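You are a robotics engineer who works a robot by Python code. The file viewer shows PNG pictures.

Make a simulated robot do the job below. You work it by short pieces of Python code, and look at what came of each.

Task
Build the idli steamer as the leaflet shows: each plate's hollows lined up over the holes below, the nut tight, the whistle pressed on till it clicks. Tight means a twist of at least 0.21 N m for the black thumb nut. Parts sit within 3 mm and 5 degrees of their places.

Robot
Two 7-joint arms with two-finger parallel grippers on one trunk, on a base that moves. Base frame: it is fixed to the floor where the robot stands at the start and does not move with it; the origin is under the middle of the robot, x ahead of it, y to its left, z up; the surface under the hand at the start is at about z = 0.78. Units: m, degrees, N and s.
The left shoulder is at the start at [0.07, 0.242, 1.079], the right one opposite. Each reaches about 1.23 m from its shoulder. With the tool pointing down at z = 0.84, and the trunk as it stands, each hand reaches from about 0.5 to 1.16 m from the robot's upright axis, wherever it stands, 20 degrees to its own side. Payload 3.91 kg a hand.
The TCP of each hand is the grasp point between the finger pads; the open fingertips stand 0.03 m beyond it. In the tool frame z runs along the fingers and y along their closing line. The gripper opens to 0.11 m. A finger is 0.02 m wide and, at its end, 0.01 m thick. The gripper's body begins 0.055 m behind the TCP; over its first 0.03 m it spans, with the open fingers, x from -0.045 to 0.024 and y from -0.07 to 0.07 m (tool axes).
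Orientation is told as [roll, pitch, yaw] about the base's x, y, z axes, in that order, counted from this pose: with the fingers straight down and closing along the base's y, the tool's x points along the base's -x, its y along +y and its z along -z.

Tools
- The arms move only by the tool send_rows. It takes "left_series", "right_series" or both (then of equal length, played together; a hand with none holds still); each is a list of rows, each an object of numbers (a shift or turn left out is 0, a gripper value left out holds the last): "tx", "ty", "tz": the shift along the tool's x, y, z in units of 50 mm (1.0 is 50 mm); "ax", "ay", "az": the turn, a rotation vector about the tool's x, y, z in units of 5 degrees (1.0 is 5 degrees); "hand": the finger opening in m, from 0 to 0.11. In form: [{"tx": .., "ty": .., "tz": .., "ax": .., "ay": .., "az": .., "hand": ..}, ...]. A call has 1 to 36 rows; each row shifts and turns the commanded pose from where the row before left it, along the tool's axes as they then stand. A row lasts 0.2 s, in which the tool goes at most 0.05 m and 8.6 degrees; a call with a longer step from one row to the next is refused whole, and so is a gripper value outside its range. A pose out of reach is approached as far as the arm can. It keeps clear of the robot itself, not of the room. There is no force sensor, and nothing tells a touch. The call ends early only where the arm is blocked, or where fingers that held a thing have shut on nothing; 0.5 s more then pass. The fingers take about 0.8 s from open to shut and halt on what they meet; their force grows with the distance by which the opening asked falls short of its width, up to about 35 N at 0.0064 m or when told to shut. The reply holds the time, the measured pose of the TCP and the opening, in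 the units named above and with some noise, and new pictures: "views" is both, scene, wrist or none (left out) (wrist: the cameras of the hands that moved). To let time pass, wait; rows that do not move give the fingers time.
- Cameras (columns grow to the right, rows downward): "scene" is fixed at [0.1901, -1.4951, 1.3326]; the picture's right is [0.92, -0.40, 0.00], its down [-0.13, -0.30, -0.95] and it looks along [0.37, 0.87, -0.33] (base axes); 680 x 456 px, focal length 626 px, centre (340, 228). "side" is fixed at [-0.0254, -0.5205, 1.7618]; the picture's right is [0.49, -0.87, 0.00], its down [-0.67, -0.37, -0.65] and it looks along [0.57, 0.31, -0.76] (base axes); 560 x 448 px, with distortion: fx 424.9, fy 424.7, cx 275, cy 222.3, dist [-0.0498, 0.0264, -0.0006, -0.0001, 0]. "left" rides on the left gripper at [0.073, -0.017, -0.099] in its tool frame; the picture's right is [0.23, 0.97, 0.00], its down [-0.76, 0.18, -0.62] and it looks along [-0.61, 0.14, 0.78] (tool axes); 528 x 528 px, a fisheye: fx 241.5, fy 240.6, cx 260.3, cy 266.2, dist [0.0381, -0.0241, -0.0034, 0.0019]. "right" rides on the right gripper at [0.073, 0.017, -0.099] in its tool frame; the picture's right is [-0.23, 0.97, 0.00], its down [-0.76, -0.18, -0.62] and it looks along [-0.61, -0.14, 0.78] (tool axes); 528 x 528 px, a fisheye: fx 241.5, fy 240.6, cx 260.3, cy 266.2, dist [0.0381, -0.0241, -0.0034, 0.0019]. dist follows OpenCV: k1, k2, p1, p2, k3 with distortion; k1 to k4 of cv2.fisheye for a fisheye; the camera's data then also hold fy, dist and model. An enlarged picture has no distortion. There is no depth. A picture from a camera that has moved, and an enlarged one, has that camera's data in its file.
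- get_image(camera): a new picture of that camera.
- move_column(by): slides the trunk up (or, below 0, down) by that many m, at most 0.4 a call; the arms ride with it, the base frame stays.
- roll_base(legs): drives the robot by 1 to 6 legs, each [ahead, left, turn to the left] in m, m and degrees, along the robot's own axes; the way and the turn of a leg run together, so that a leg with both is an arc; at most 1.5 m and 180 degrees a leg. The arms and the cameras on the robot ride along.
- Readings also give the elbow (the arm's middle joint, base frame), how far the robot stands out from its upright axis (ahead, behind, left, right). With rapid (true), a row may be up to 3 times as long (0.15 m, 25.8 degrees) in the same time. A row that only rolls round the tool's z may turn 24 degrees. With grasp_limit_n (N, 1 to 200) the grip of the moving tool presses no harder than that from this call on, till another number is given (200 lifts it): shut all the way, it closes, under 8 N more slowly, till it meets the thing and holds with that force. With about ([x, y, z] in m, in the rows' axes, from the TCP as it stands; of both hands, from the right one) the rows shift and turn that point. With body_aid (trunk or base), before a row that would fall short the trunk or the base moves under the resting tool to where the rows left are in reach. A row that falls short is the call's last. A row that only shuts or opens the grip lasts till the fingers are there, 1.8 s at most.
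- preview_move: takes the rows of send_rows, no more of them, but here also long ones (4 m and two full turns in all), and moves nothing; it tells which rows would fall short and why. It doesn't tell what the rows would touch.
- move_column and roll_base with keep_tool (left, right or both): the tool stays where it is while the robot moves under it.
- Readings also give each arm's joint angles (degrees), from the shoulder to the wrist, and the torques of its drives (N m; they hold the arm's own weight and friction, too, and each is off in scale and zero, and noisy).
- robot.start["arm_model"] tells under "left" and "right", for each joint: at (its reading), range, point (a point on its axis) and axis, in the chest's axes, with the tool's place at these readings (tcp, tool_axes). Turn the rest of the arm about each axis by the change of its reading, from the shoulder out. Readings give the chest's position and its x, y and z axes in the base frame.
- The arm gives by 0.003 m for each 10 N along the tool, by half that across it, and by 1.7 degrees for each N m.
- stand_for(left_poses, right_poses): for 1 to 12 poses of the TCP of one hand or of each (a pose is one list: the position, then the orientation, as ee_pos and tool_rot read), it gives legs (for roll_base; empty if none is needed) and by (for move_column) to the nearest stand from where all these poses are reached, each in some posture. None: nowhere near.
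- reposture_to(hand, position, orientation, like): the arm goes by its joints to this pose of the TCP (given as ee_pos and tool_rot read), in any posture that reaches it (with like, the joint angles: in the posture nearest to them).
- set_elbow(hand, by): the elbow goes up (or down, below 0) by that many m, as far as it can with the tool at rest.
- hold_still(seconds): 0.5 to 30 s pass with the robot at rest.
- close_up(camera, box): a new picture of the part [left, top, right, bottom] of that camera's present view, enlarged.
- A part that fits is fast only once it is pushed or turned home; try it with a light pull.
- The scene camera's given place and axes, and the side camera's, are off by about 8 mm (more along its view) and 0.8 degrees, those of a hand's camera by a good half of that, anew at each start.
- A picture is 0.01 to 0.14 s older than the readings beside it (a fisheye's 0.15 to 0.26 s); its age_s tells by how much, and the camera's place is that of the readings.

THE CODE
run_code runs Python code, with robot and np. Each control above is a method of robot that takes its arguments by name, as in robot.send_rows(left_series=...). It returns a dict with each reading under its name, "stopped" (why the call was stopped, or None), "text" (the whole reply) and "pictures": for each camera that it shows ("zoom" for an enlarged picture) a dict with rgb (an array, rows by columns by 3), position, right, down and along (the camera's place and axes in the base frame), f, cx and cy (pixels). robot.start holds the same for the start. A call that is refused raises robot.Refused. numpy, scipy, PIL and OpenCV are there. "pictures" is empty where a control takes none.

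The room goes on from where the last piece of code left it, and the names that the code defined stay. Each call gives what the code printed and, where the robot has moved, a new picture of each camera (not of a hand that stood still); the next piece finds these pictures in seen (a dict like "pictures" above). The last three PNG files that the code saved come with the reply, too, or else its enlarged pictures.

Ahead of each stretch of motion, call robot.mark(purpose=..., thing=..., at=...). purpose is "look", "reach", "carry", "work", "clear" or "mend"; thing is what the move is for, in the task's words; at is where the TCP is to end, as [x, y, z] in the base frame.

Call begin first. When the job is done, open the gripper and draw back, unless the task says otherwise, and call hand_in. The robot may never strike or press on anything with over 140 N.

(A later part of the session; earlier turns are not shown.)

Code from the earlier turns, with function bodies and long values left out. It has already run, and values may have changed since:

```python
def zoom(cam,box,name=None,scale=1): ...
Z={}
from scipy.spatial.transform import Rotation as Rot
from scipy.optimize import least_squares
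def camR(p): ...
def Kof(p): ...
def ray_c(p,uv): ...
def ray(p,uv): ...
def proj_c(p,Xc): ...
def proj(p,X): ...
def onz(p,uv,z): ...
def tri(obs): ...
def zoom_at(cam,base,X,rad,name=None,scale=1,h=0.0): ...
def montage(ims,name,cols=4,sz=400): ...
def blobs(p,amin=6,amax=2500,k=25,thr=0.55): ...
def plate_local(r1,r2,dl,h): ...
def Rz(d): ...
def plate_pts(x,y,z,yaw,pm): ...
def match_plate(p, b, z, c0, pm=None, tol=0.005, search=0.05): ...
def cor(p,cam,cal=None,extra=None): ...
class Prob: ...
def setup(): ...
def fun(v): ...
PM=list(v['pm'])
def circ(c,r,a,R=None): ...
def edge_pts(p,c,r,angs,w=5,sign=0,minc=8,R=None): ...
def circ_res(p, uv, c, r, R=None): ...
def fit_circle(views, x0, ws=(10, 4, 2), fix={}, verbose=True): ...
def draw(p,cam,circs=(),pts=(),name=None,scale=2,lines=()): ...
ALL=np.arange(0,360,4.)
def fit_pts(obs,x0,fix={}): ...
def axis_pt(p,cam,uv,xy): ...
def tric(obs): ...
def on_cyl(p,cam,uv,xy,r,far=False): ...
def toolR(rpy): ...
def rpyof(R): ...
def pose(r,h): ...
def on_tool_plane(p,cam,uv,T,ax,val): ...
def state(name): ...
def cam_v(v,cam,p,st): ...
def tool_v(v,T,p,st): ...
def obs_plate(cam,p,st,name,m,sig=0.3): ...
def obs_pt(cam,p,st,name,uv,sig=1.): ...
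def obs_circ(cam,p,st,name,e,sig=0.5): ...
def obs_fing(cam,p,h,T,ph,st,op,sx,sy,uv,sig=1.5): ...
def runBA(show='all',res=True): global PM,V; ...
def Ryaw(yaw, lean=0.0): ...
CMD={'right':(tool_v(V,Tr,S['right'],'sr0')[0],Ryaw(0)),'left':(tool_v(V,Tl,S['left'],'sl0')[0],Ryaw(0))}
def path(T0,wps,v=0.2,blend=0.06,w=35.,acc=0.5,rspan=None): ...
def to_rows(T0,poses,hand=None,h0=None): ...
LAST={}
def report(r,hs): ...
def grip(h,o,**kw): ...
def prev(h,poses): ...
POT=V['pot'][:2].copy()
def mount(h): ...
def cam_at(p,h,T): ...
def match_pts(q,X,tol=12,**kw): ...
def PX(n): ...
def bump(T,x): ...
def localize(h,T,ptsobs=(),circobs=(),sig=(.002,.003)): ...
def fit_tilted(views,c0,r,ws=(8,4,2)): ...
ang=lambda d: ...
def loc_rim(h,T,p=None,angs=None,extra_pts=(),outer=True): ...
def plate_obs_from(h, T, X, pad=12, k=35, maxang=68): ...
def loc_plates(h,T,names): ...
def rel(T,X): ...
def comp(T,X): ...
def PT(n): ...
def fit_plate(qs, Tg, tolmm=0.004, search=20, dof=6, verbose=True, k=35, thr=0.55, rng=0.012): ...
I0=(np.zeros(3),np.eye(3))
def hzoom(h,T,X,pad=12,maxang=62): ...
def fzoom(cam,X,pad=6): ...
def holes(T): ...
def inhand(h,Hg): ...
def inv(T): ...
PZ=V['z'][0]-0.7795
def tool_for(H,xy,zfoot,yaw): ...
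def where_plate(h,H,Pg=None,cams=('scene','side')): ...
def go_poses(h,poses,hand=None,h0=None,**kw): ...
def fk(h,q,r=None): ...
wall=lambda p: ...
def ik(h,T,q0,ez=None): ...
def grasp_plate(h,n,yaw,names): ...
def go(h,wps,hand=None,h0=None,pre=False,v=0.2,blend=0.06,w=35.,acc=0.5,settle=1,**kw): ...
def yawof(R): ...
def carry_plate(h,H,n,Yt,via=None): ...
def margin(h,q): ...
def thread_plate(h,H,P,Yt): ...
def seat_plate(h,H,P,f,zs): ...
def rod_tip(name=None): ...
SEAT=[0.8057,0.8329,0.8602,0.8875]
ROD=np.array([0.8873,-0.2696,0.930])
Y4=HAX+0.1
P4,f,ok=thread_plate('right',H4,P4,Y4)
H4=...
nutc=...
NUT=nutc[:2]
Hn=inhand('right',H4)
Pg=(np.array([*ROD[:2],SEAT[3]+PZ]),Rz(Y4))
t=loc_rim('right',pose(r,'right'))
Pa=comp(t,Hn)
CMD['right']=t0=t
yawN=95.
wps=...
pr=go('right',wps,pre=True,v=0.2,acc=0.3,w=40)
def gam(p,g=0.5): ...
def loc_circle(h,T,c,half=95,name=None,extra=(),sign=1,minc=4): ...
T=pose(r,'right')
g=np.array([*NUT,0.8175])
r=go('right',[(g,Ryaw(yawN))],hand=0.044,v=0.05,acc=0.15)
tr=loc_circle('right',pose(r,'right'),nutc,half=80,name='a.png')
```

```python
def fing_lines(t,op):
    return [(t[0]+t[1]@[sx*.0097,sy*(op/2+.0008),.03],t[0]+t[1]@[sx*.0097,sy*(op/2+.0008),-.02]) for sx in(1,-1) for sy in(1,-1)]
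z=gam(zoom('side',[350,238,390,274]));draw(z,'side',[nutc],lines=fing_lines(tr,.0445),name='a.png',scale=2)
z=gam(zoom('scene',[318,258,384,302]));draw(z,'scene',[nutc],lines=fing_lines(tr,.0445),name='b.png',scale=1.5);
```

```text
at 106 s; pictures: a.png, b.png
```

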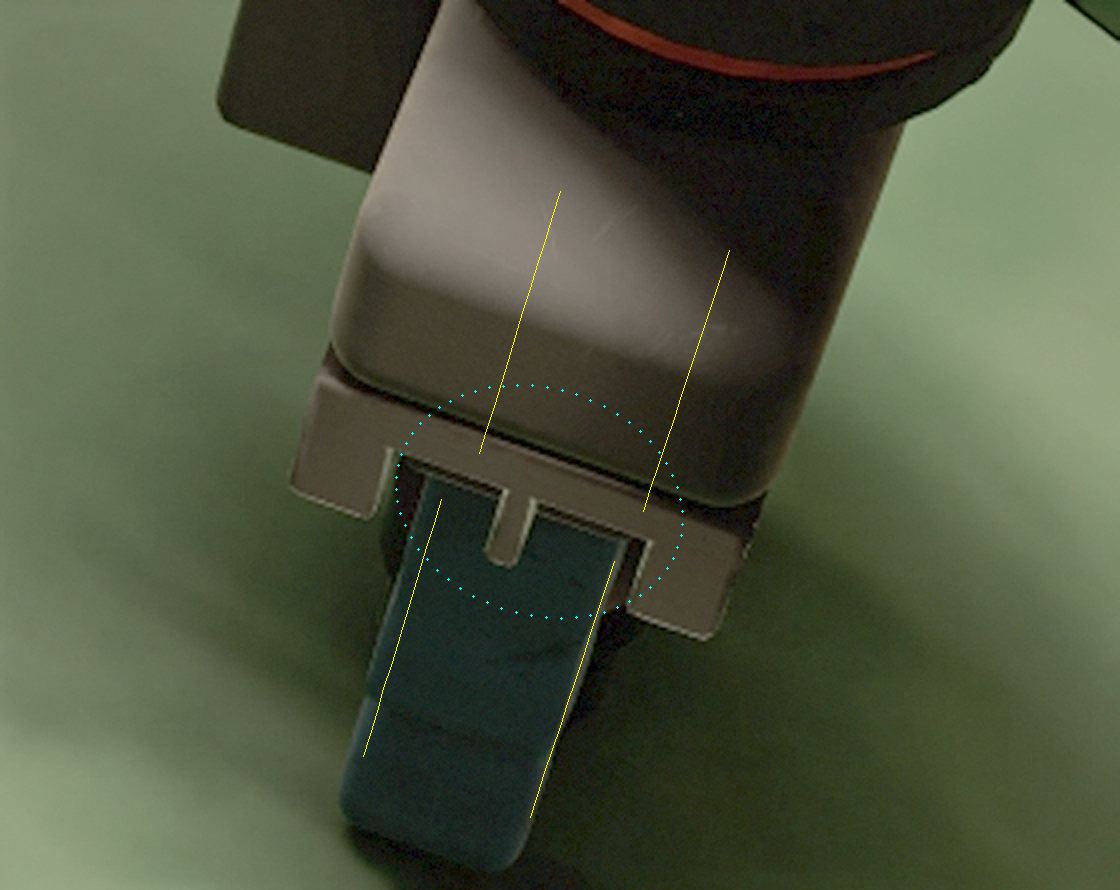

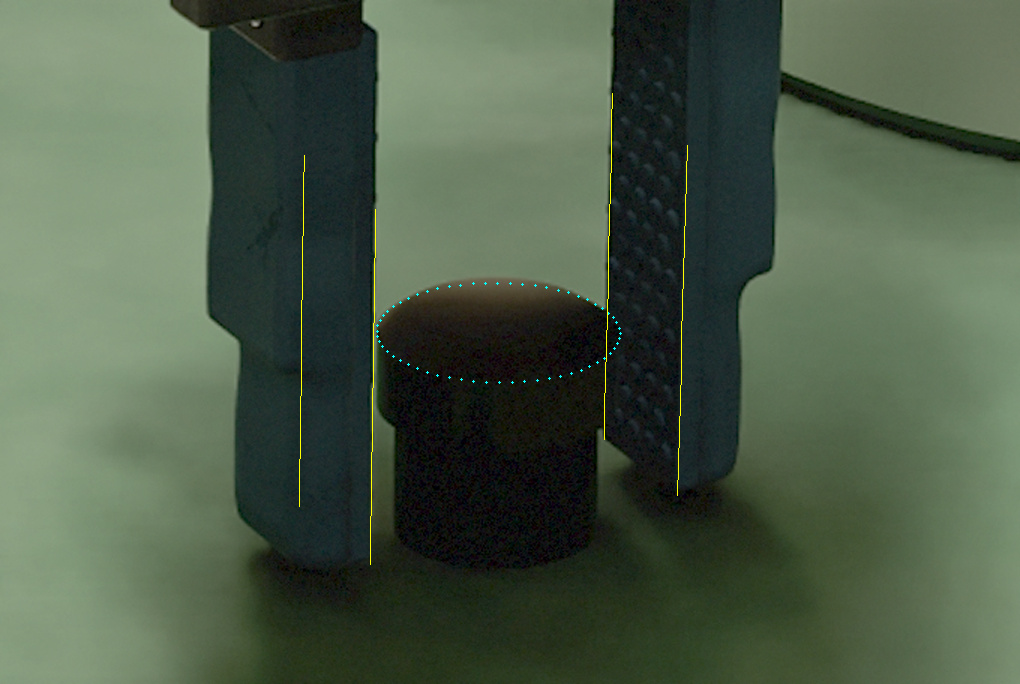

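```python
nutc[3]=0.016
def circle_inhand(h,c0,rad,half=50,name=None,sign=1,near=False,fixz=None):
    z=gam(hzoom(h,I0,circ(np.array(c0),rad,ALL),pad=14));q=cam_at(z,h,I0)
    views=[(None,q,180+np.arange(-half,half+1,3.),sign)]+([(None,q,np.arange(-30,50,3.),-1)] if near else [])
    x=np.r_[c0,rad]
    for w in(22,8,3):
        E=[edge_pts(q,x[:3],rad,vv[2],w,vv[3],minc=3) for vv in views]
        s=least_squares(lambda y:np.concatenate([circ_res(q,e,y,rad) for e in E]+[[(y[2]-c0[2])/(fixz or 0.003)]]),x[:3],loss='cauchy',f_scale=max(.5,w/5),x_scale=1e-3);x[:3]=s.x
    print('in hand mm',(x[:3]*1e3).round(2),[len(e) for e in E])
    if name: draw(q,None,[x],name=name,scale=1.5)
    return x[:3]
r=grip('right',0.0)
N=circle_inhand('right',[0,0,0.007],0.016,name='a.png',fixz=0.0003)
if abs(N[0])<0.001 and r['right_opening']>0.027:
    T=pose(r,'right');CMD['right']=(np.array([0.6867,-0.4184,0.8077+N[2]]),T[1])
    NZ=N[2]+0.0282   # TCP above the nut's foot
    robot.mark(purpose="carry",thing="black thumb nut",at=[float(ROD[0]),float(ROD[1]),float(0.927+NZ)])
    wps=[([*NUT,0.9],Ryaw(110),0.04),([*(NUT+0.2*(POT-NUT)),1.035],Ryaw(150),0.06),([*ROD[:2],1.03],Ryaw(200),0.025),([*ROD[:2],0.941+NZ],Ryaw(205))]
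    pr=go('right',wps,pre=True,v=0.18,acc=0.25,w=40);assert 'every row' in pr['text']
    r=go('right',wps,v=0.18,acc=0.25,w=40);print(r['text'])
    z1=gam(zoom('side',[338,140,374,172]));z2=gam(zoom('scene',[380,160,430,194]));T=pose(r,'right');c=T[0]+T[1]@N
    cs=[[*c,.016],[*(c+T[1]@[0,0,.0282]),.0133],[*ROD,.003]]
    draw(z1,'side',cs,name='b.png',scale=2);draw(z2,'scene',cs,name='c.png',scale=1.5)
```

```text
right t 106.9 stop None pos [ 0.6884 -0.4199  0.8137] rot [0.4, 0.2, 95.0] err mm [ 0.5 -1.7 -3.8] deg [-0.23  0.38 -0.  ] open 0.0303
   q [-48.6, 107.6, 34.2, 123.2, 91.0, -70.6, -36.1] tau [26.4, 20.48, 14.74, 1.14, -0.59, -0.03, 0.04] elbow [0.4017, -0.8034, 1.175]
in hand mm [-0.03 -0.08  6.96] [34]
20 every row is in reach
right t 111.2 stop None pos [ 0.888  -0.2711  0.977 ] rot [-0.2, -0.1, -155.5] err mm [ 0.7 -1.5  0.8] deg [ 0.14  0.17 -0.5 ] open 0.0303
   q [-57.3, 131.9, 53.7, 94.9, 110.3, -77.7, -152.8] tau [43.3, 10.02, 17.3, -3.23, -0.74, 0.16, 0.2] elbow [0.5432, -0.6363, 1.2672]
t: 111.2
left_ee_pos: [0.8437, 0.1586, 0.8668]
left_tool_rot: [-0.1, -0.2, 19.9]
left_opening: 0.0461
left_joint angles: [95.9, 28.0, -100.1, 84.3, -84.6, 82.7, -118.5]
left_joint torques: [36.4, -9.95, 21.71, 0.13, 0.52, 0.19, 0.34]
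left_elbow: [0.4353, 0.459, 1.1199]
right_ee_pos: [0.888, -0.2711, 0.977]
right_tool_rot: [-0.2, -0.1, -155.5]
right_opening: 0.0303
right_joint angles: [-57.3, 131.9, 53.7, 94.9, 110.3, -77.7, -152.8]
right_joint torques: [43.3, 10.02, 17.3, -3.23, -0.74, 0.16, 0.2]
right_elbow: [0.5432, -0.6363, 1.2672]
right joints allow a turn about the tool's z of: [330.0, -20.0]
trunk travel left (down, up): [-0.524, 0.416]
robot x, y, heading: [-0.0011, -0.1311, 14.0]
stands out: [0.945, 0.27, 0.552, 0.726]
chest position: [0.0117, -0.126, 1.0773]
chest axes: [[0.9703, 0.2416, -0.011], [-0.2416, 0.9704, 0.0018], [0.0111, 0.0009, 0.9999]]
at 111 s; pictures: scene, right, side, a.png, b.png, c.png
```

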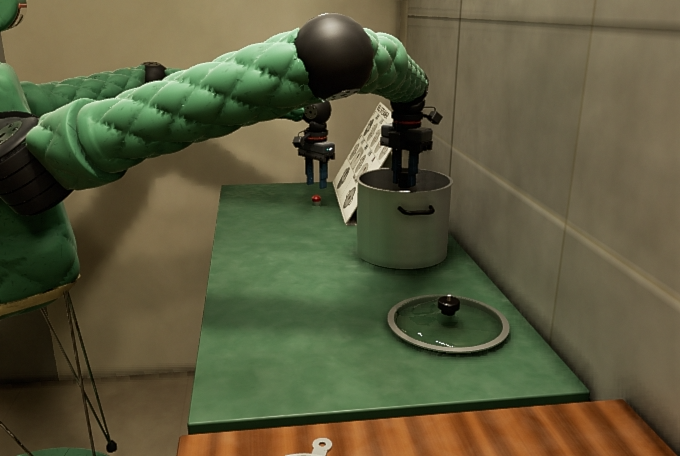

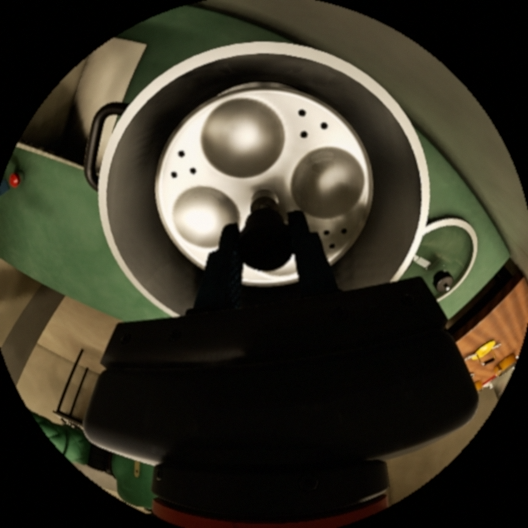

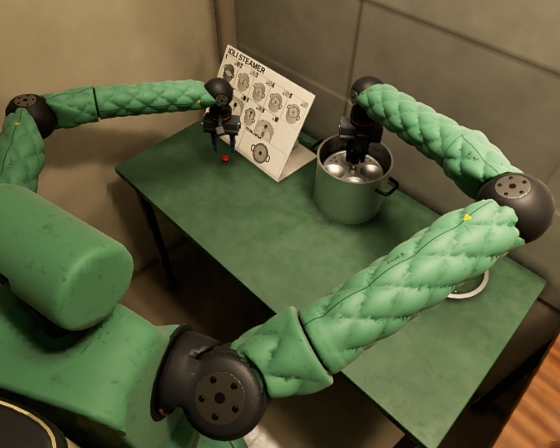

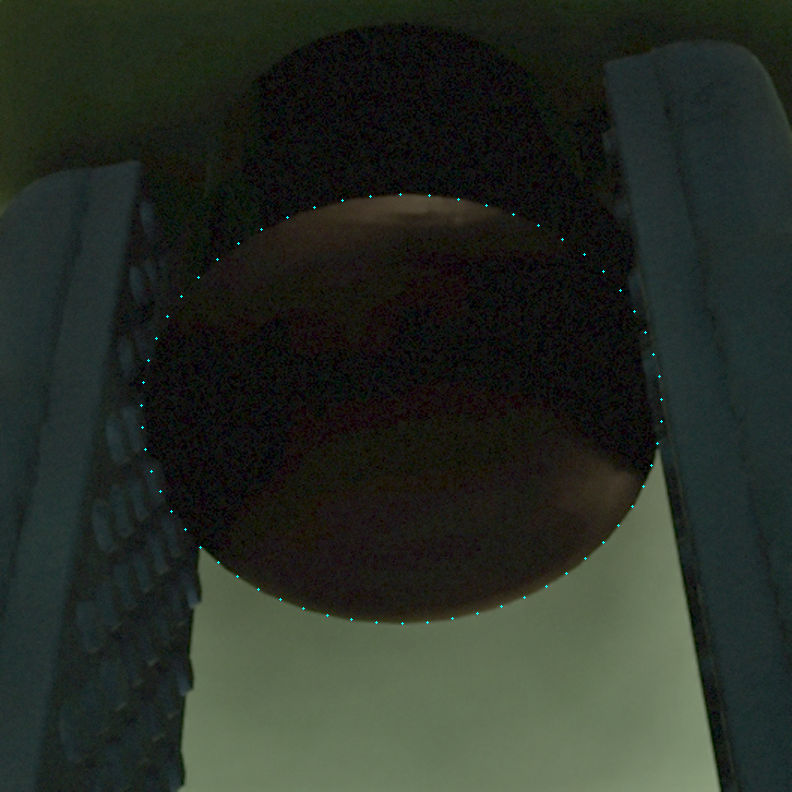

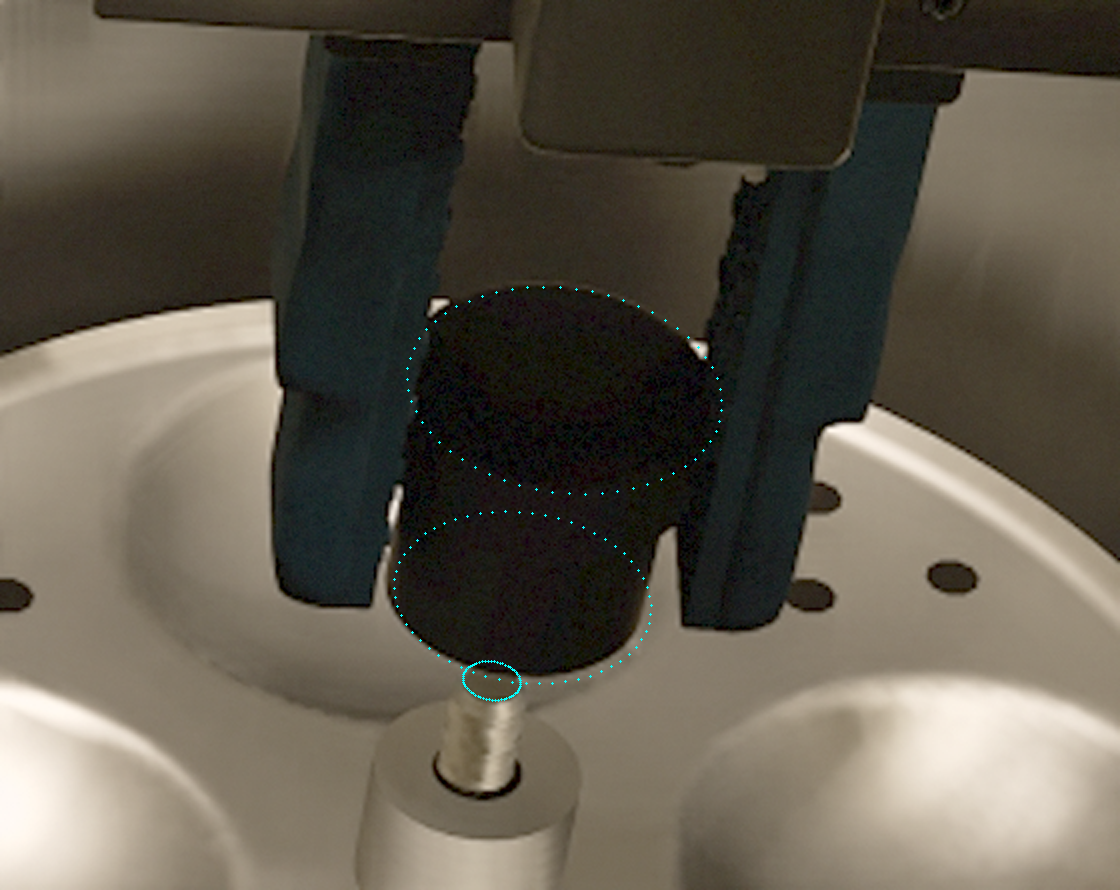

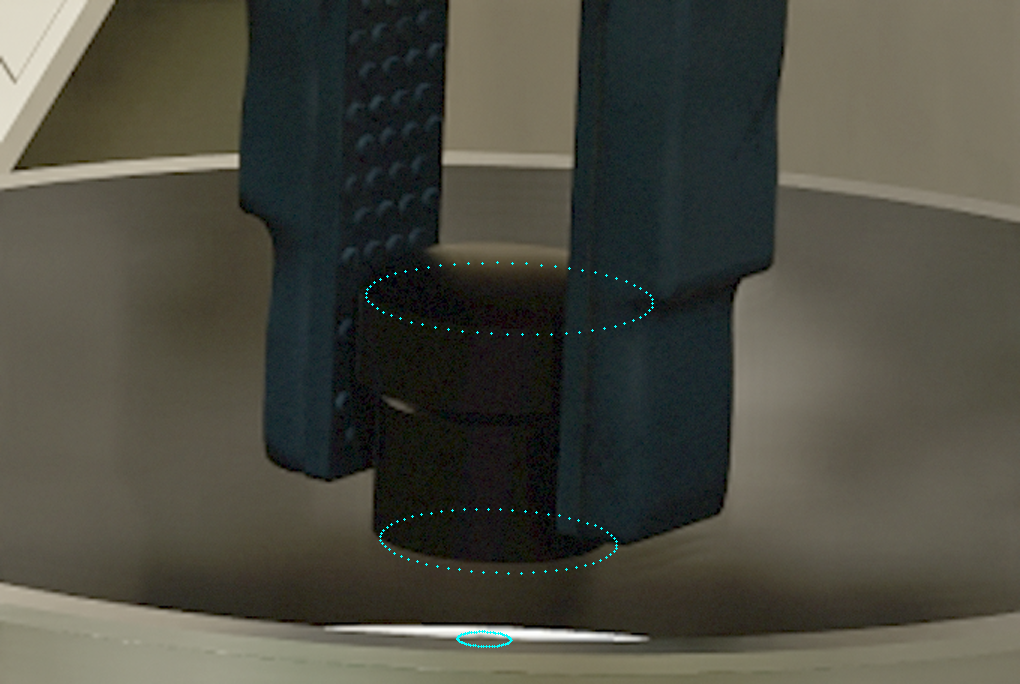

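```python
T=pose(r,'right');c=T[0]+T[1]@(N+[0,0,.0282])
x,_=fit_circle([('side',z1,np.concatenate([np.arange(110,160,4.),np.arange(200,282,4.)]),1),('scene',z2,np.arange(152,262,4.),1)],[*c,.0133],(10,4,2),fix={3:.0133})
print('foot-rod',(x[:3]-ROD)*1e3)
zh=zoom('side',[346,159,362,172]);hubt,_=fit_circle([('side',zh,np.arange(110,280,4.),0)],[0.887,-0.27,0.9178,.011],(5,3,2),fix={2:0.9178,3:.011})
t=loc_rim('right',T);print(t[0]+t[1]@(N+[0,0,.0282]))
Pg=(np.array([0.887,-0.27,0.903]),Rz(Y4));P4=fit_plate([cam_at(hzoom('right',t,holes(Pg)),'right',t)],Pg,search=4)
z=gam(zoom('right',[240,180,290,230]),0.6);draw(cam_at(z,'right',t),None,[[*ROD[:2],0.9285,.004],[*ROD[:2],0.9178,.004],[*P4[0][:2],0.9178,.011],[*(t[0]+t[1]@(N+[0,0,.0282])),.0133]],name='a.png',scale=1.5)
draw(zh,'side',[hubt,[*ROD[:2],0.9285,.004],[*ROD[:2],0.9178,.004]],name='b.png',scale=1.5);
```

```text
[ 0.8873 -0.2701  0.9429  0.0133] [(34, 0.21), (28, 0.24)]
foot-rod [ 0.0015 -0.53   12.8539]
[ 0.887  -0.2699  0.9178  0.011 ] [(22, 0.12)]
loc [ 0.8874 -0.2701  0.9783] [  -0.15   -0.23 -155.5 ] d mm [-0.65  1.01  1.25] sd [0.13 0.17 0.08 2.02 2.36 3.  ] rms 1.29
loc [ 0.8873 -0.27    0.9783] [  -0.08   -0.17 -155.5 ] d mm [-0.72  1.08  1.29] sd [0.12 0.17 0.08 2.08 2.15 3.  ] rms 0.34
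[ 0.8871 -0.27    0.9431]
plate [ 0.8872 -0.2699  0.9031] rpy [ -0.18   0.14 -15.44] shift mm [0.15 0.11 0.08] turn [-0.18  0.14 -0.14] n [8] rms 0.13
at 111 s; pictures: a.png, b.png
```

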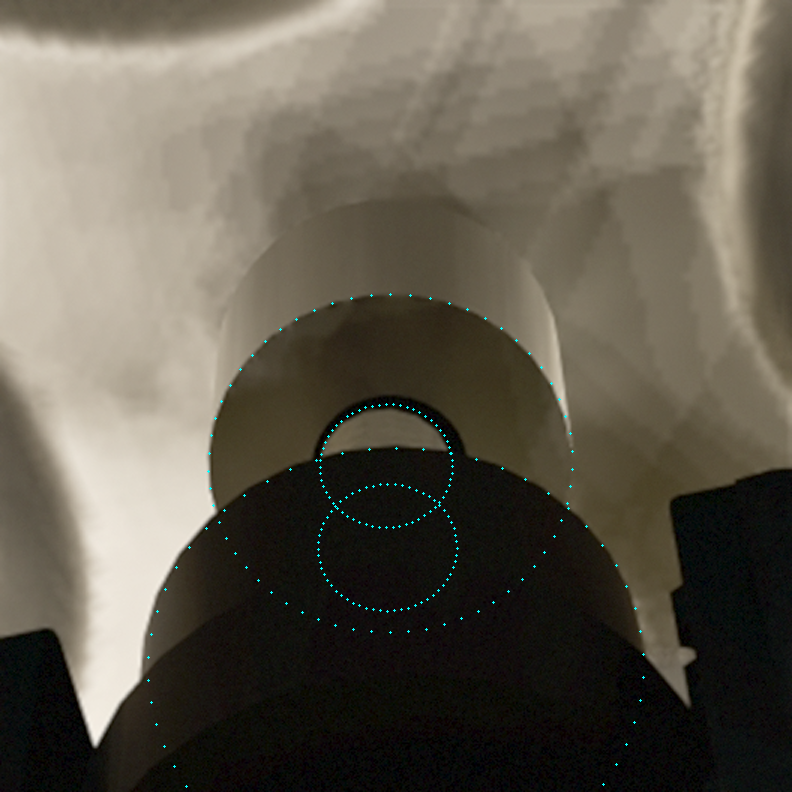

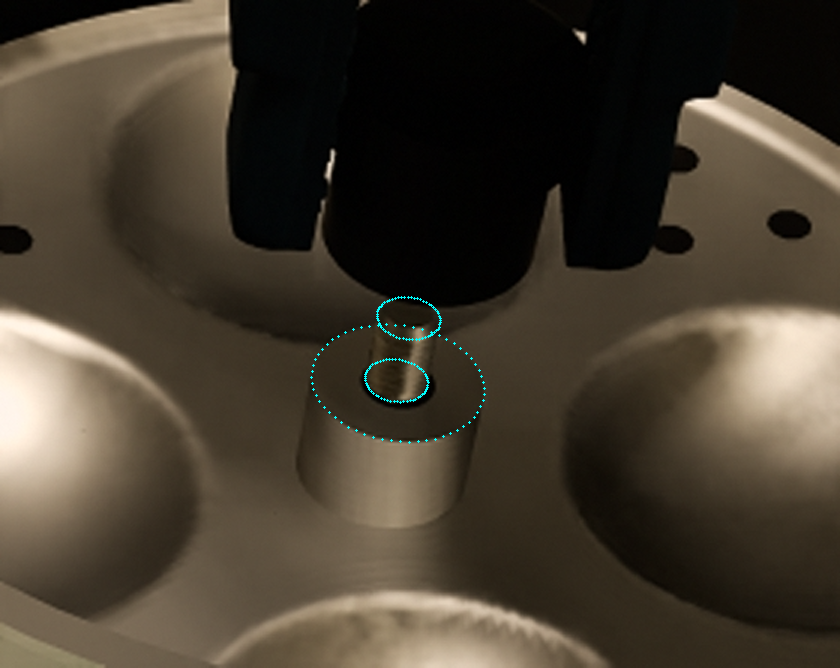

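```python
ROD=np.array([0.8871,-0.2697,0.930])
import io,contextlib
def quiet(f,*a,**k):
    with contextlib.redirect_stdout(io.StringIO()): return f(*a,**k)
def nut_state(name=None):
    r=LAST['r'];T=pose(r,'right');t=quiet(loc_rim,'right',T)
    Pg=(np.array([0.887,-0.27,0.903]),Rz(Y4));P=quiet(fit_plate,[cam_at(hzoom('right',t,holes(Pg)),'right',t)],Pg,search=20)
    n=quiet(circle_inhand,'right',N,0.016,fixz=0.001)
    foot=t[0]+t[1]@(n+[0,0,.0282]);hubc=P[0]+P[1][:,2]*PM[3]
    print('tcp',t[0],'nut in hand',(n*1e3).round(2),'foot',foot,'foot-hub mm',((foot-hubc)*1e3).round(2),'plate',P[0],Rot.from_matrix(P[1]).as_euler('zyx',degrees=True).round(2))
    if name:
        z=gam(zoom('side',[335,146,375,182]),0.7);draw(z,'side',[[*foot,.0133],[*hubc,.011]],name=name,scale=1.5)
    return t,foot,P
CMD['right']=t0=(np.array([0.8873,-0.2701,0.9781]),Ryaw(204.5))
r=go('right',[([*ROD[:2],0.9265+NZ],t0[1])],v=0.025,acc=0.1)
t,foot,P=nut_state('a.png')
```

```text
right t 112.5 stop None pos [ 0.889  -0.2707  0.96  ] rot [-0.2, -0.1, -155.5] err mm [ 1.9 -1.  -1.7] deg [ 0.14  0.17 -0.  ] open 0.0303
   q [-58.2, 131.9, 53.2, 95.1, 109.7, -76.4, -152.6] tau [44.22, 9.24, 15.69, -3.56, -0.73, 0.08, 0.02] elbow [0.5475, -0.6398, 1.2597]
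tcp [ 0.8877 -0.2704  0.9613] nut in hand [ 0.08 -0.1   6.94] foot [ 0.8876 -0.2702  0.9262] foot-hub mm [ 0.36 -0.33  8.34] plate [ 0.8872 -0.2699  0.9031] [-15.38   0.2   -0.17]
at 113 s; pictures: scene, right, side, a.png
```

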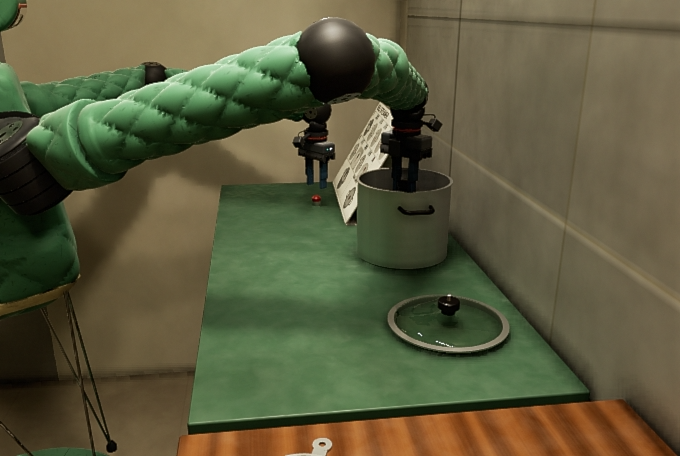

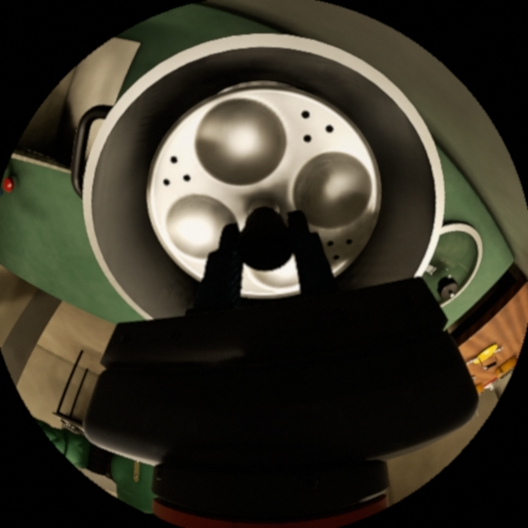

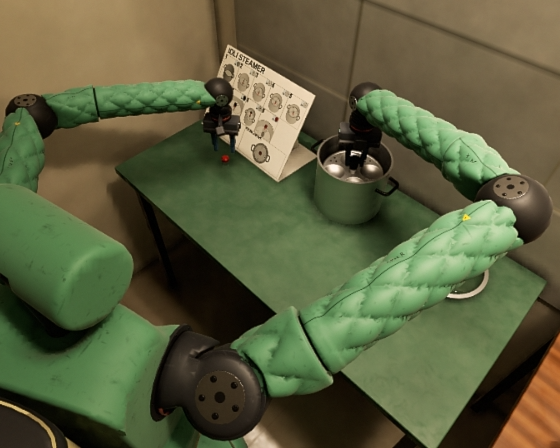

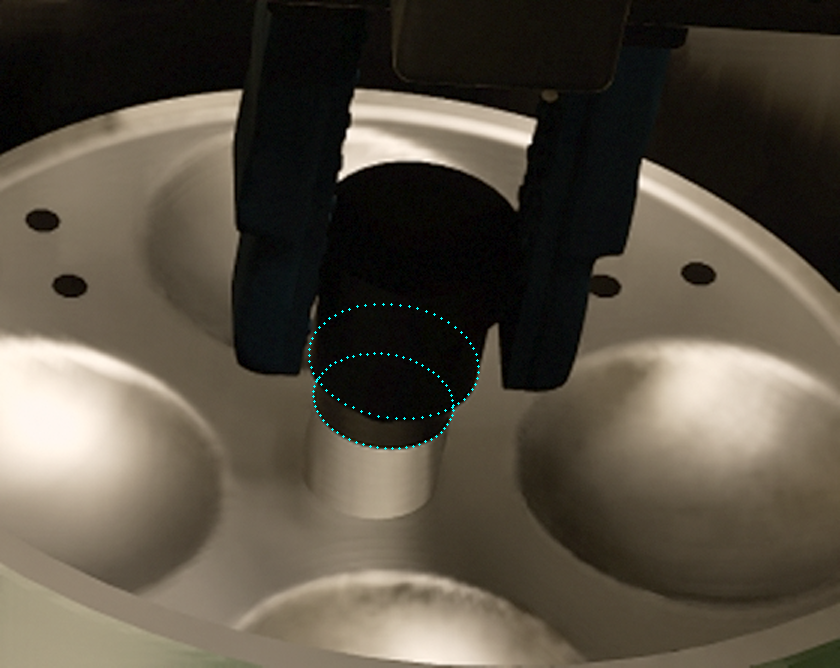

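```python
t0=CMD['right']
r=go('right',[(t0[0]+[-0.0002,0.0002,-0.004],t0[1])],v=0.015,acc=0.08)
t,foot,P=nut_state('a.png')
```

```text
right t 113.4 stop None pos [ 0.887  -0.272   0.9566] rot [0.0, 0.0, -155.6] err mm [ 0.1 -2.5 -1.1] deg [ 0.   0.  -0.1] open 0.0303
   q [-58.3, 131.9, 53.0, 95.2, 109.3, -76.2, -152.4] tau [43.02, 10.99, 14.51, -1.8, -0.11, -0.04, -0.03] elbow [0.5472, -0.6387, 1.2614]
tcp [ 0.8874 -0.2708  0.9572] nut in hand [ 0.05 -0.07  6.97] foot [ 0.8874 -0.2708  0.922 ] foot-hub mm [-0.11  0.21  4.2 ] plate [ 0.8875 -0.271   0.903 ] [-15.35   0.12  -0.09]
at 113 s; pictures: scene, right, side, a.png
```

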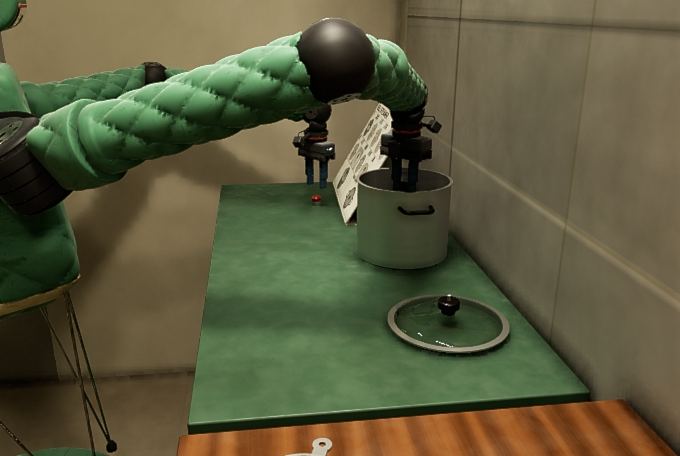

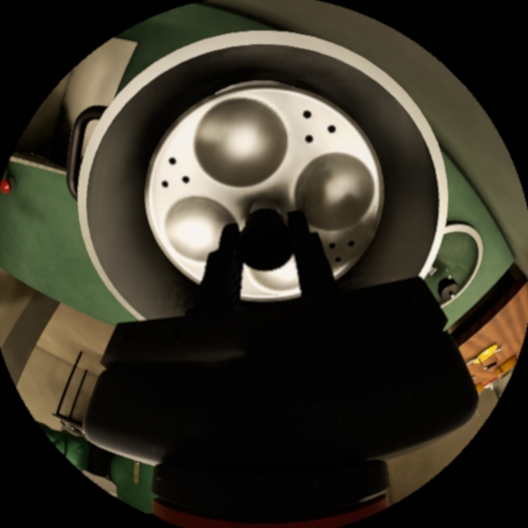

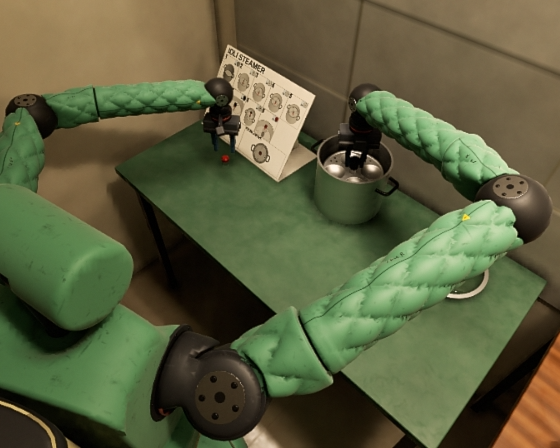

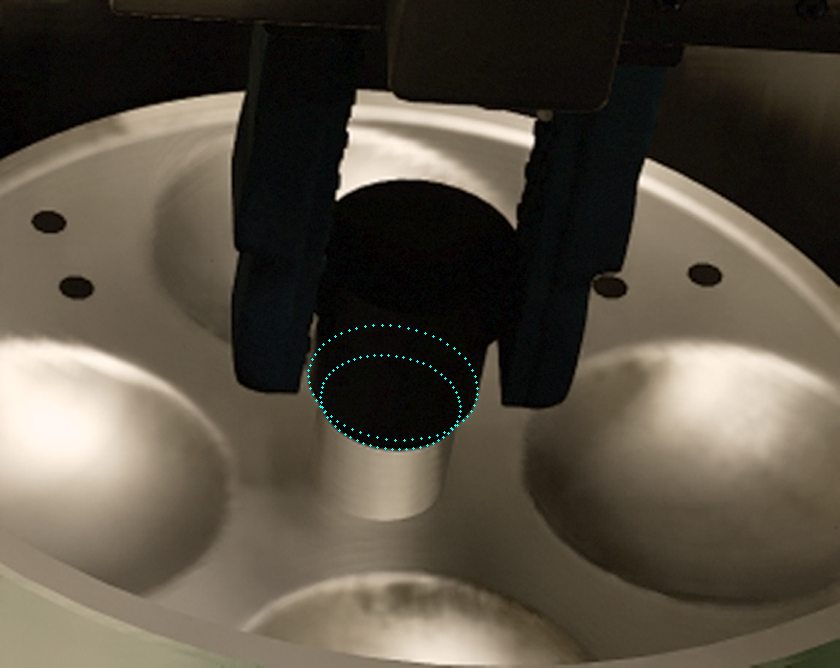

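```python
robot.mark(purpose="work",thing="black thumb nut",at=[float(POT[0]),float(POT[1]),float(0.9178+NZ)])
t0=CMD['right']
r=go('right',[(t0[0]+[0.0002,0.0011,-0.002],t0[1])],v=0.015,acc=0.08)
t,foot,P=nut_state('a.png')
```

```text
right t 114.1 stop None pos [ 0.887  -0.2719  0.9566] rot [0.0, 0.0, -155.6] err mm [-0.1 -3.5  0.9] deg [ 0.   0.  -0.1] open 0.0303
   q [-58.4, 132.0, 53.0, 95.1, 109.4, -76.2, -152.4] tau [38.53, 13.25, 14.45, -1.25, 0.08, 0.31, -0.03] elbow [0.5457, -0.6357, 1.2612]
tcp [ 0.8874 -0.2707  0.9572] nut in hand [ 0.04 -0.05  6.98] foot [ 0.8874 -0.2707  0.922 ] foot-hub mm [-0.12  0.21  4.17] plate [ 0.8875 -0.271   0.9031] [-15.35   0.17  -0.13]
at 114 s; pictures: scene, side, a.png
```

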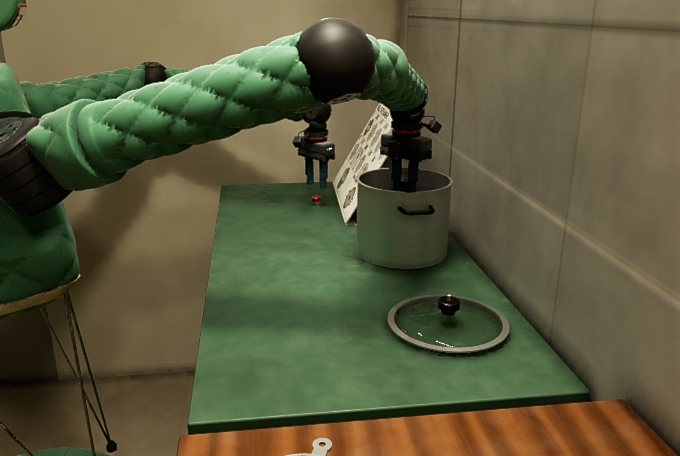

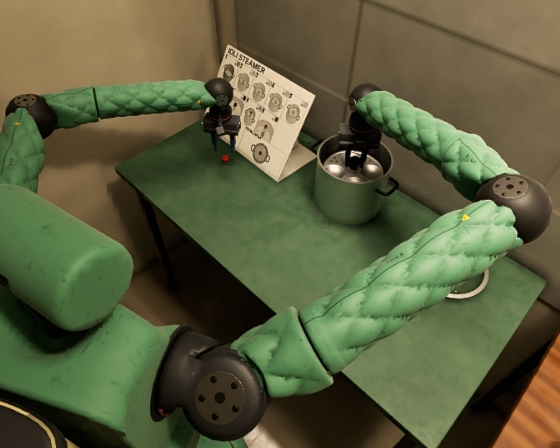

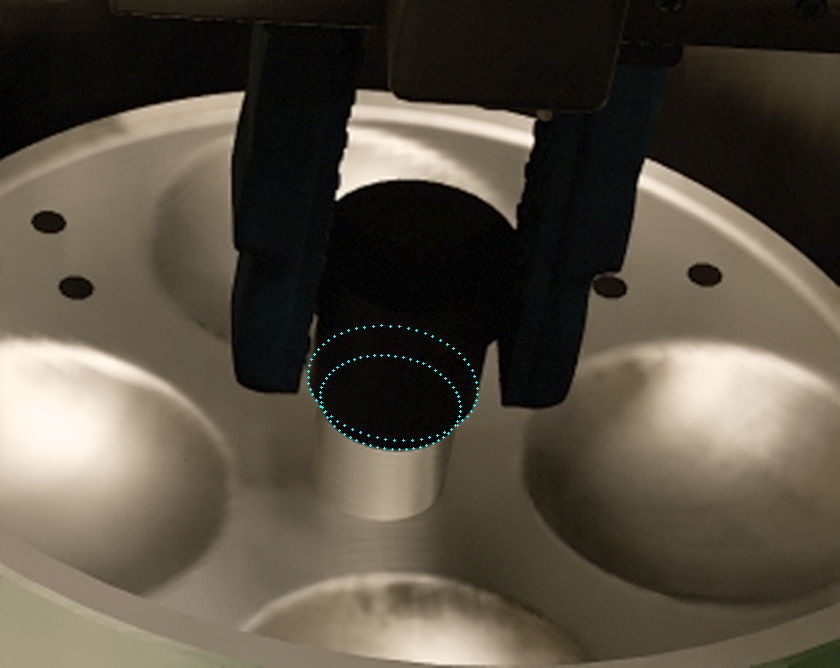

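```python
def roll(h,deg,step=20.,hand=None,settle=1,**kw):
    n=max(1,int(np.ceil(abs(deg)/step)))
    if n>=4:
        w=np.ones(n+1);w[0]=w[-1]=0.5
    else: w=np.ones(n)
    a=w/w.sum()*deg
    rows=[{'az':float(x/5)} for x in a]+[{'az':0.0}]*settle
    if hand is not None: rows[0]['hand']=hand
    r=robot.send_rows(**{h+'_series':rows},**kw);CMD[h]=(CMD[h][0],CMD[h][1]@Rz(deg));report(r,[h])
    if r['stopped']: print(r['text']);raise RuntimeError('stopped')
    return r
print(robot.preview_move(right_series=[{'az':4.0}]*16)['text'])
r=roll('right',180);t,foot,P=nut_state('a.png')
```

```text
every row is in reach
right t 116.5 stop None pos [ 0.8876 -0.2695  0.9562] rot [0.2, -0.1, 24.6] err mm [ 0.5 -1.1  0.5] deg [ 0.22 -0.01  0.1 ] open 0.0303
   q [-47.9, 140.0, 34.6, 95.1, 121.3, -65.2, 22.1] tau [39.71, 12.61, 14.32, -3.92, -0.13, 0.64, 0.17] elbow [0.5355, -0.5845, 1.342]
tcp [ 0.887  -0.27    0.9566] nut in hand [ 0.21 -0.03  6.78] foot [ 0.887  -0.27    0.9216] foot-hub mm [0.04 0.2  3.76] plate [ 0.887  -0.2702  0.9031] [-17.51  -0.23  -0.07]
at 117 s; pictures: scene, right, side, a.png
```

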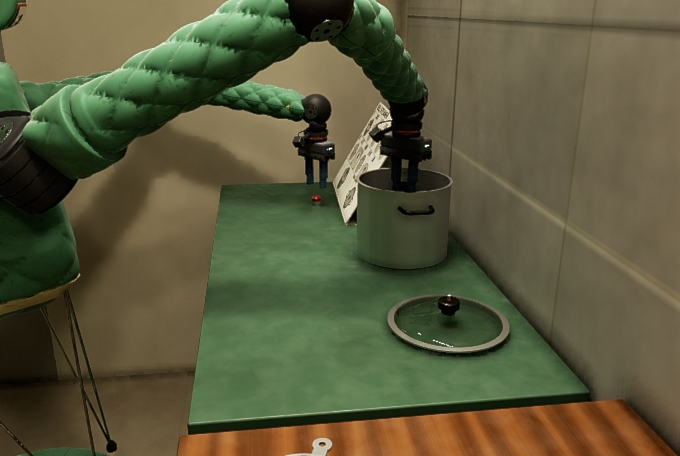

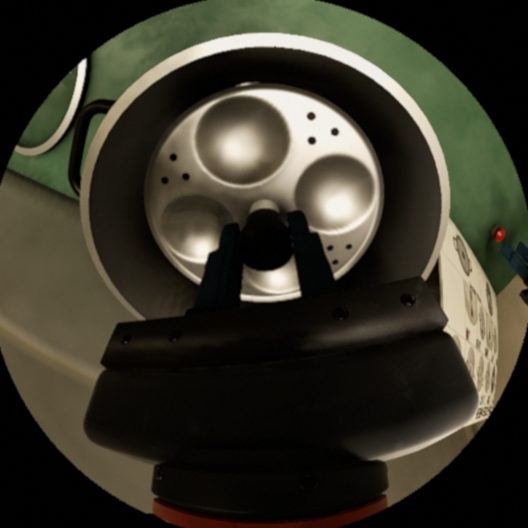

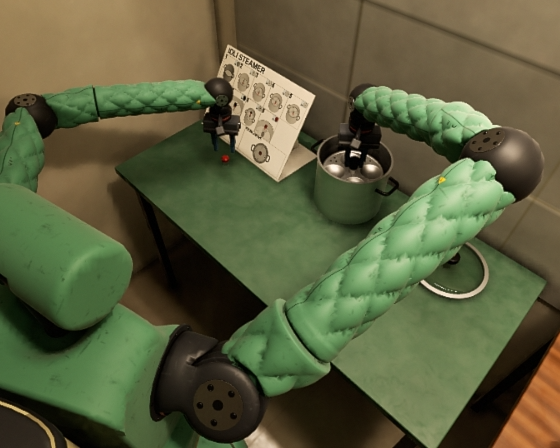

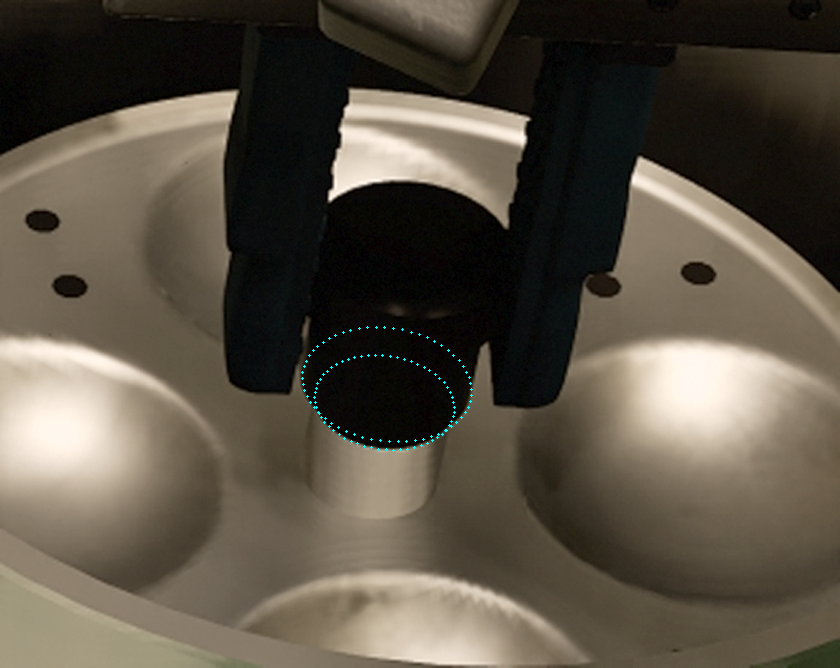

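```python
def side_plate():
    Pg=(np.array([0.887,-0.27,0.903]),Rz(Y4));return fit_plate([fzoom('side',holes(Pg))],Pg,dof=3,search=12)
r=roll('right',138);t,foot,P=nut_state('a.png');side_plate();print([l for l in r['text'].split('\n') if 'allow' in l])
```

```text
right t 118.6 stop None pos [ 0.8875 -0.2693  0.9557] rot [0.0, 0.2, -113.5] err mm [ 0.4 -0.9  0. ] deg [ 0.18 -0.08 -0.  ] open 0.0303
   q [-46.5, 141.5, 31.9, 95.2, 123.5, -63.4, 159.0] tau [40.95, 11.31, 10.36, -6.74, -0.95, -0.1, -0.1] elbow [0.5324, -0.5755, 1.3552]
tcp [ 0.887  -0.2691  0.9561] nut in hand [-0.57 -0.1   7.63] foot [ 0.8867 -0.2695  0.9203] foot-hub mm [-0.35 -0.3   2.44] plate [ 0.8871 -0.2692  0.9031] [-16.32   0.04  -0.07]
plate [ 0.8869 -0.2694  0.903 ] rpy [  0.     0.   -15.36] shift mm [-0.1   0.59 -0.  ] turn [ 0.    0.   -0.06] n [6] rms 0.06
["right joints allow a turn about the tool's z of: [10.0, -330.0]"]
at 119 s; pictures: scene, right, side, a.png
```

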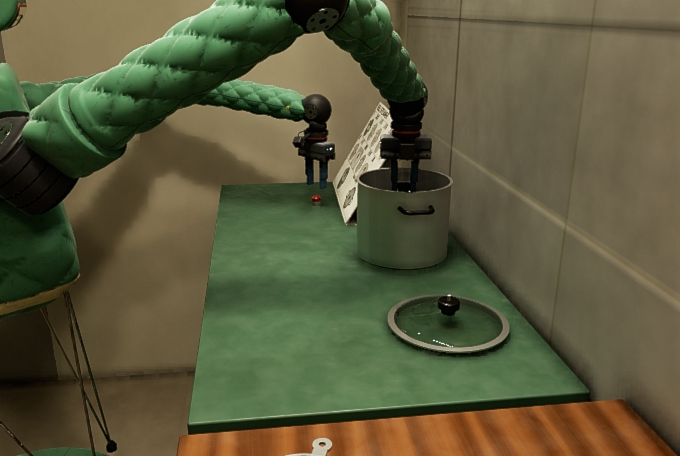

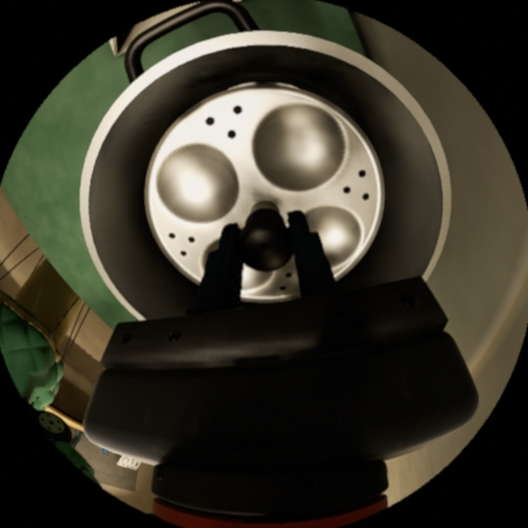

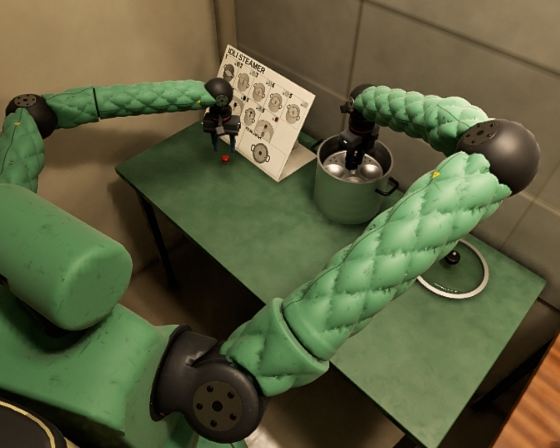

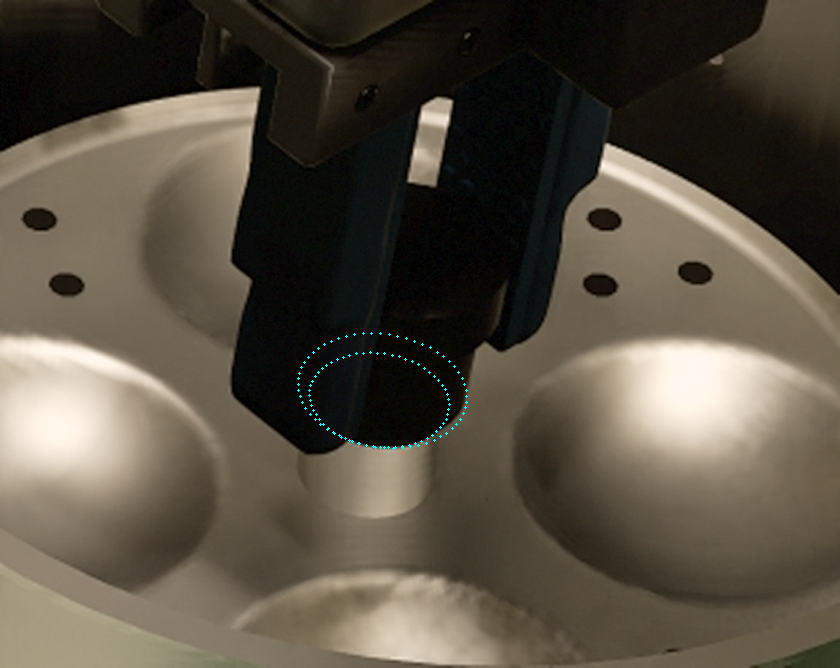

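```python
def tcp_state():
    r=LAST['r'];t=quiet(loc_rim,'right',pose(r,'right'));P=quiet(side_plate)
    print('tcp',t[0],'tcp-stack mm',((t[0]-P[0])[:2]*1e3).round(2),'stack-pot mm',((P[0][:2]-POT)*1e3).round(2),'plate yaw',round(yawof(P[1]),2));return t,P
def rewind(deg=316):
    grip('right',0.042);roll('right',-deg,step=23.5);t,P=tcp_state()
    n=circle_inhand('right',N,0.016,half=85,fixz=0.003);print('nut foot z',(t[0]+t[1]@(n+[0,0,.0282]))[2].round(4))
    return t,P
t,P=rewind()
if np.linalg.norm((t[0]-P[0])[:2])<0.001:
    grip('right',0.0);t0=CMD['right'];go_poses('right',[(t0[0]+[0,0,-0.0015],t0[1])]);tcp_state()
    r=roll('right',316);t,P=tcp_state()
```

```text
right t 119.3 stop None pos [ 0.8876 -0.2713  0.9543] rot [-0.1, 0.2, -113.3] err mm [ 0.5 -2.9 -1.4] deg [0.22 0.01 0.2 ] open 0.0423
   q [-46.6, 141.5, 31.9, 95.2, 123.5, -63.3, 158.6] tau [43.47, 11.29, 14.29, -6.96, -0.49, 0.18, 0.14] elbow [0.532, -0.579, 1.3541]
right t 122.9 stop None pos [ 0.8878 -0.2704  0.9548] rot [-0.2, 0.2, -157.0] err mm [ 0.7 -2.  -0.9] deg [ 0.26 -0.11  0.5 ] open 0.0423
   q [-58.1, 132.1, 52.4, 95.3, 109.7, -75.4, -150.8] tau [44.33, 9.79, 17.22, -3.63, -0.73, 0.02, 0.07] elbow [0.5468, -0.6379, 1.2623]
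tcp [ 0.8867 -0.2691  0.955 ] tcp-stack mm [-0.17  0.32] stack-pot mm [-0.79 -0.03] plate yaw -15.37
in hand mm [-0.28  0.13  6.66] [57]
nut foot z 0.9201
right t 123.4 stop None pos [ 0.8874 -0.2701  0.9551] rot [-0.3, 0.2, -157.0] err mm [ 0.3 -1.7 -0.6] deg [ 0.35 -0.07  0.5 ] open 0.0307
   q [-58.1, 132.1, 52.5, 95.3, 109.8, -75.5, -150.9] tau [43.58, 10.18, 16.33, -4.6, -1.09, 0.2, 0.25] elbow [0.5468, -0.6379, 1.2623]
right t 123.8 stop None pos [ 0.8874 -0.2701  0.9551] rot [-0.3, 0.2, -157.0] err mm [ 0.3 -1.7  0.9] deg [ 0.35 -0.07  0.5 ] open 0.0307
   q [-58.2, 132.1, 52.5, 95.3, 109.8, -75.4, -150.9] tau [39.54, 9.29, 14.36, -3.66, -0.79, 0.39, 0.0] elbow [0.5468, -0.6379, 1.2623]
tcp [ 0.8869 -0.2695  0.9548] tcp-stack mm [-0.11  0.04] stack-pot mm [-0.71 -0.19] plate yaw -15.38
right t 127.6 stop None pos [ 0.8875 -0.2712  0.954 ] rot [-0.1, 0.3, -113.2] err mm [ 0.4 -2.8 -0.2] deg [ 0.32 -0.03  0.3 ] open 0.0307
   q [-47.3, 140.6, 33.2, 95.1, 122.5, -64.2, 159.2] tau [43.98, 11.47, 13.21, -8.46, -0.59, 0.24, 0.06] elbow [0.5327, -0.5806, 1.3493]
tcp [ 0.8873 -0.2696  0.9538] tcp-stack mm [-0.06 -0.09] stack-pot mm [-0.38 -0.18] plate yaw -16.15
at 128 s; pictures: scene, side, 331_zoom.png, 335_zoom.png, 338_zoom.png
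```

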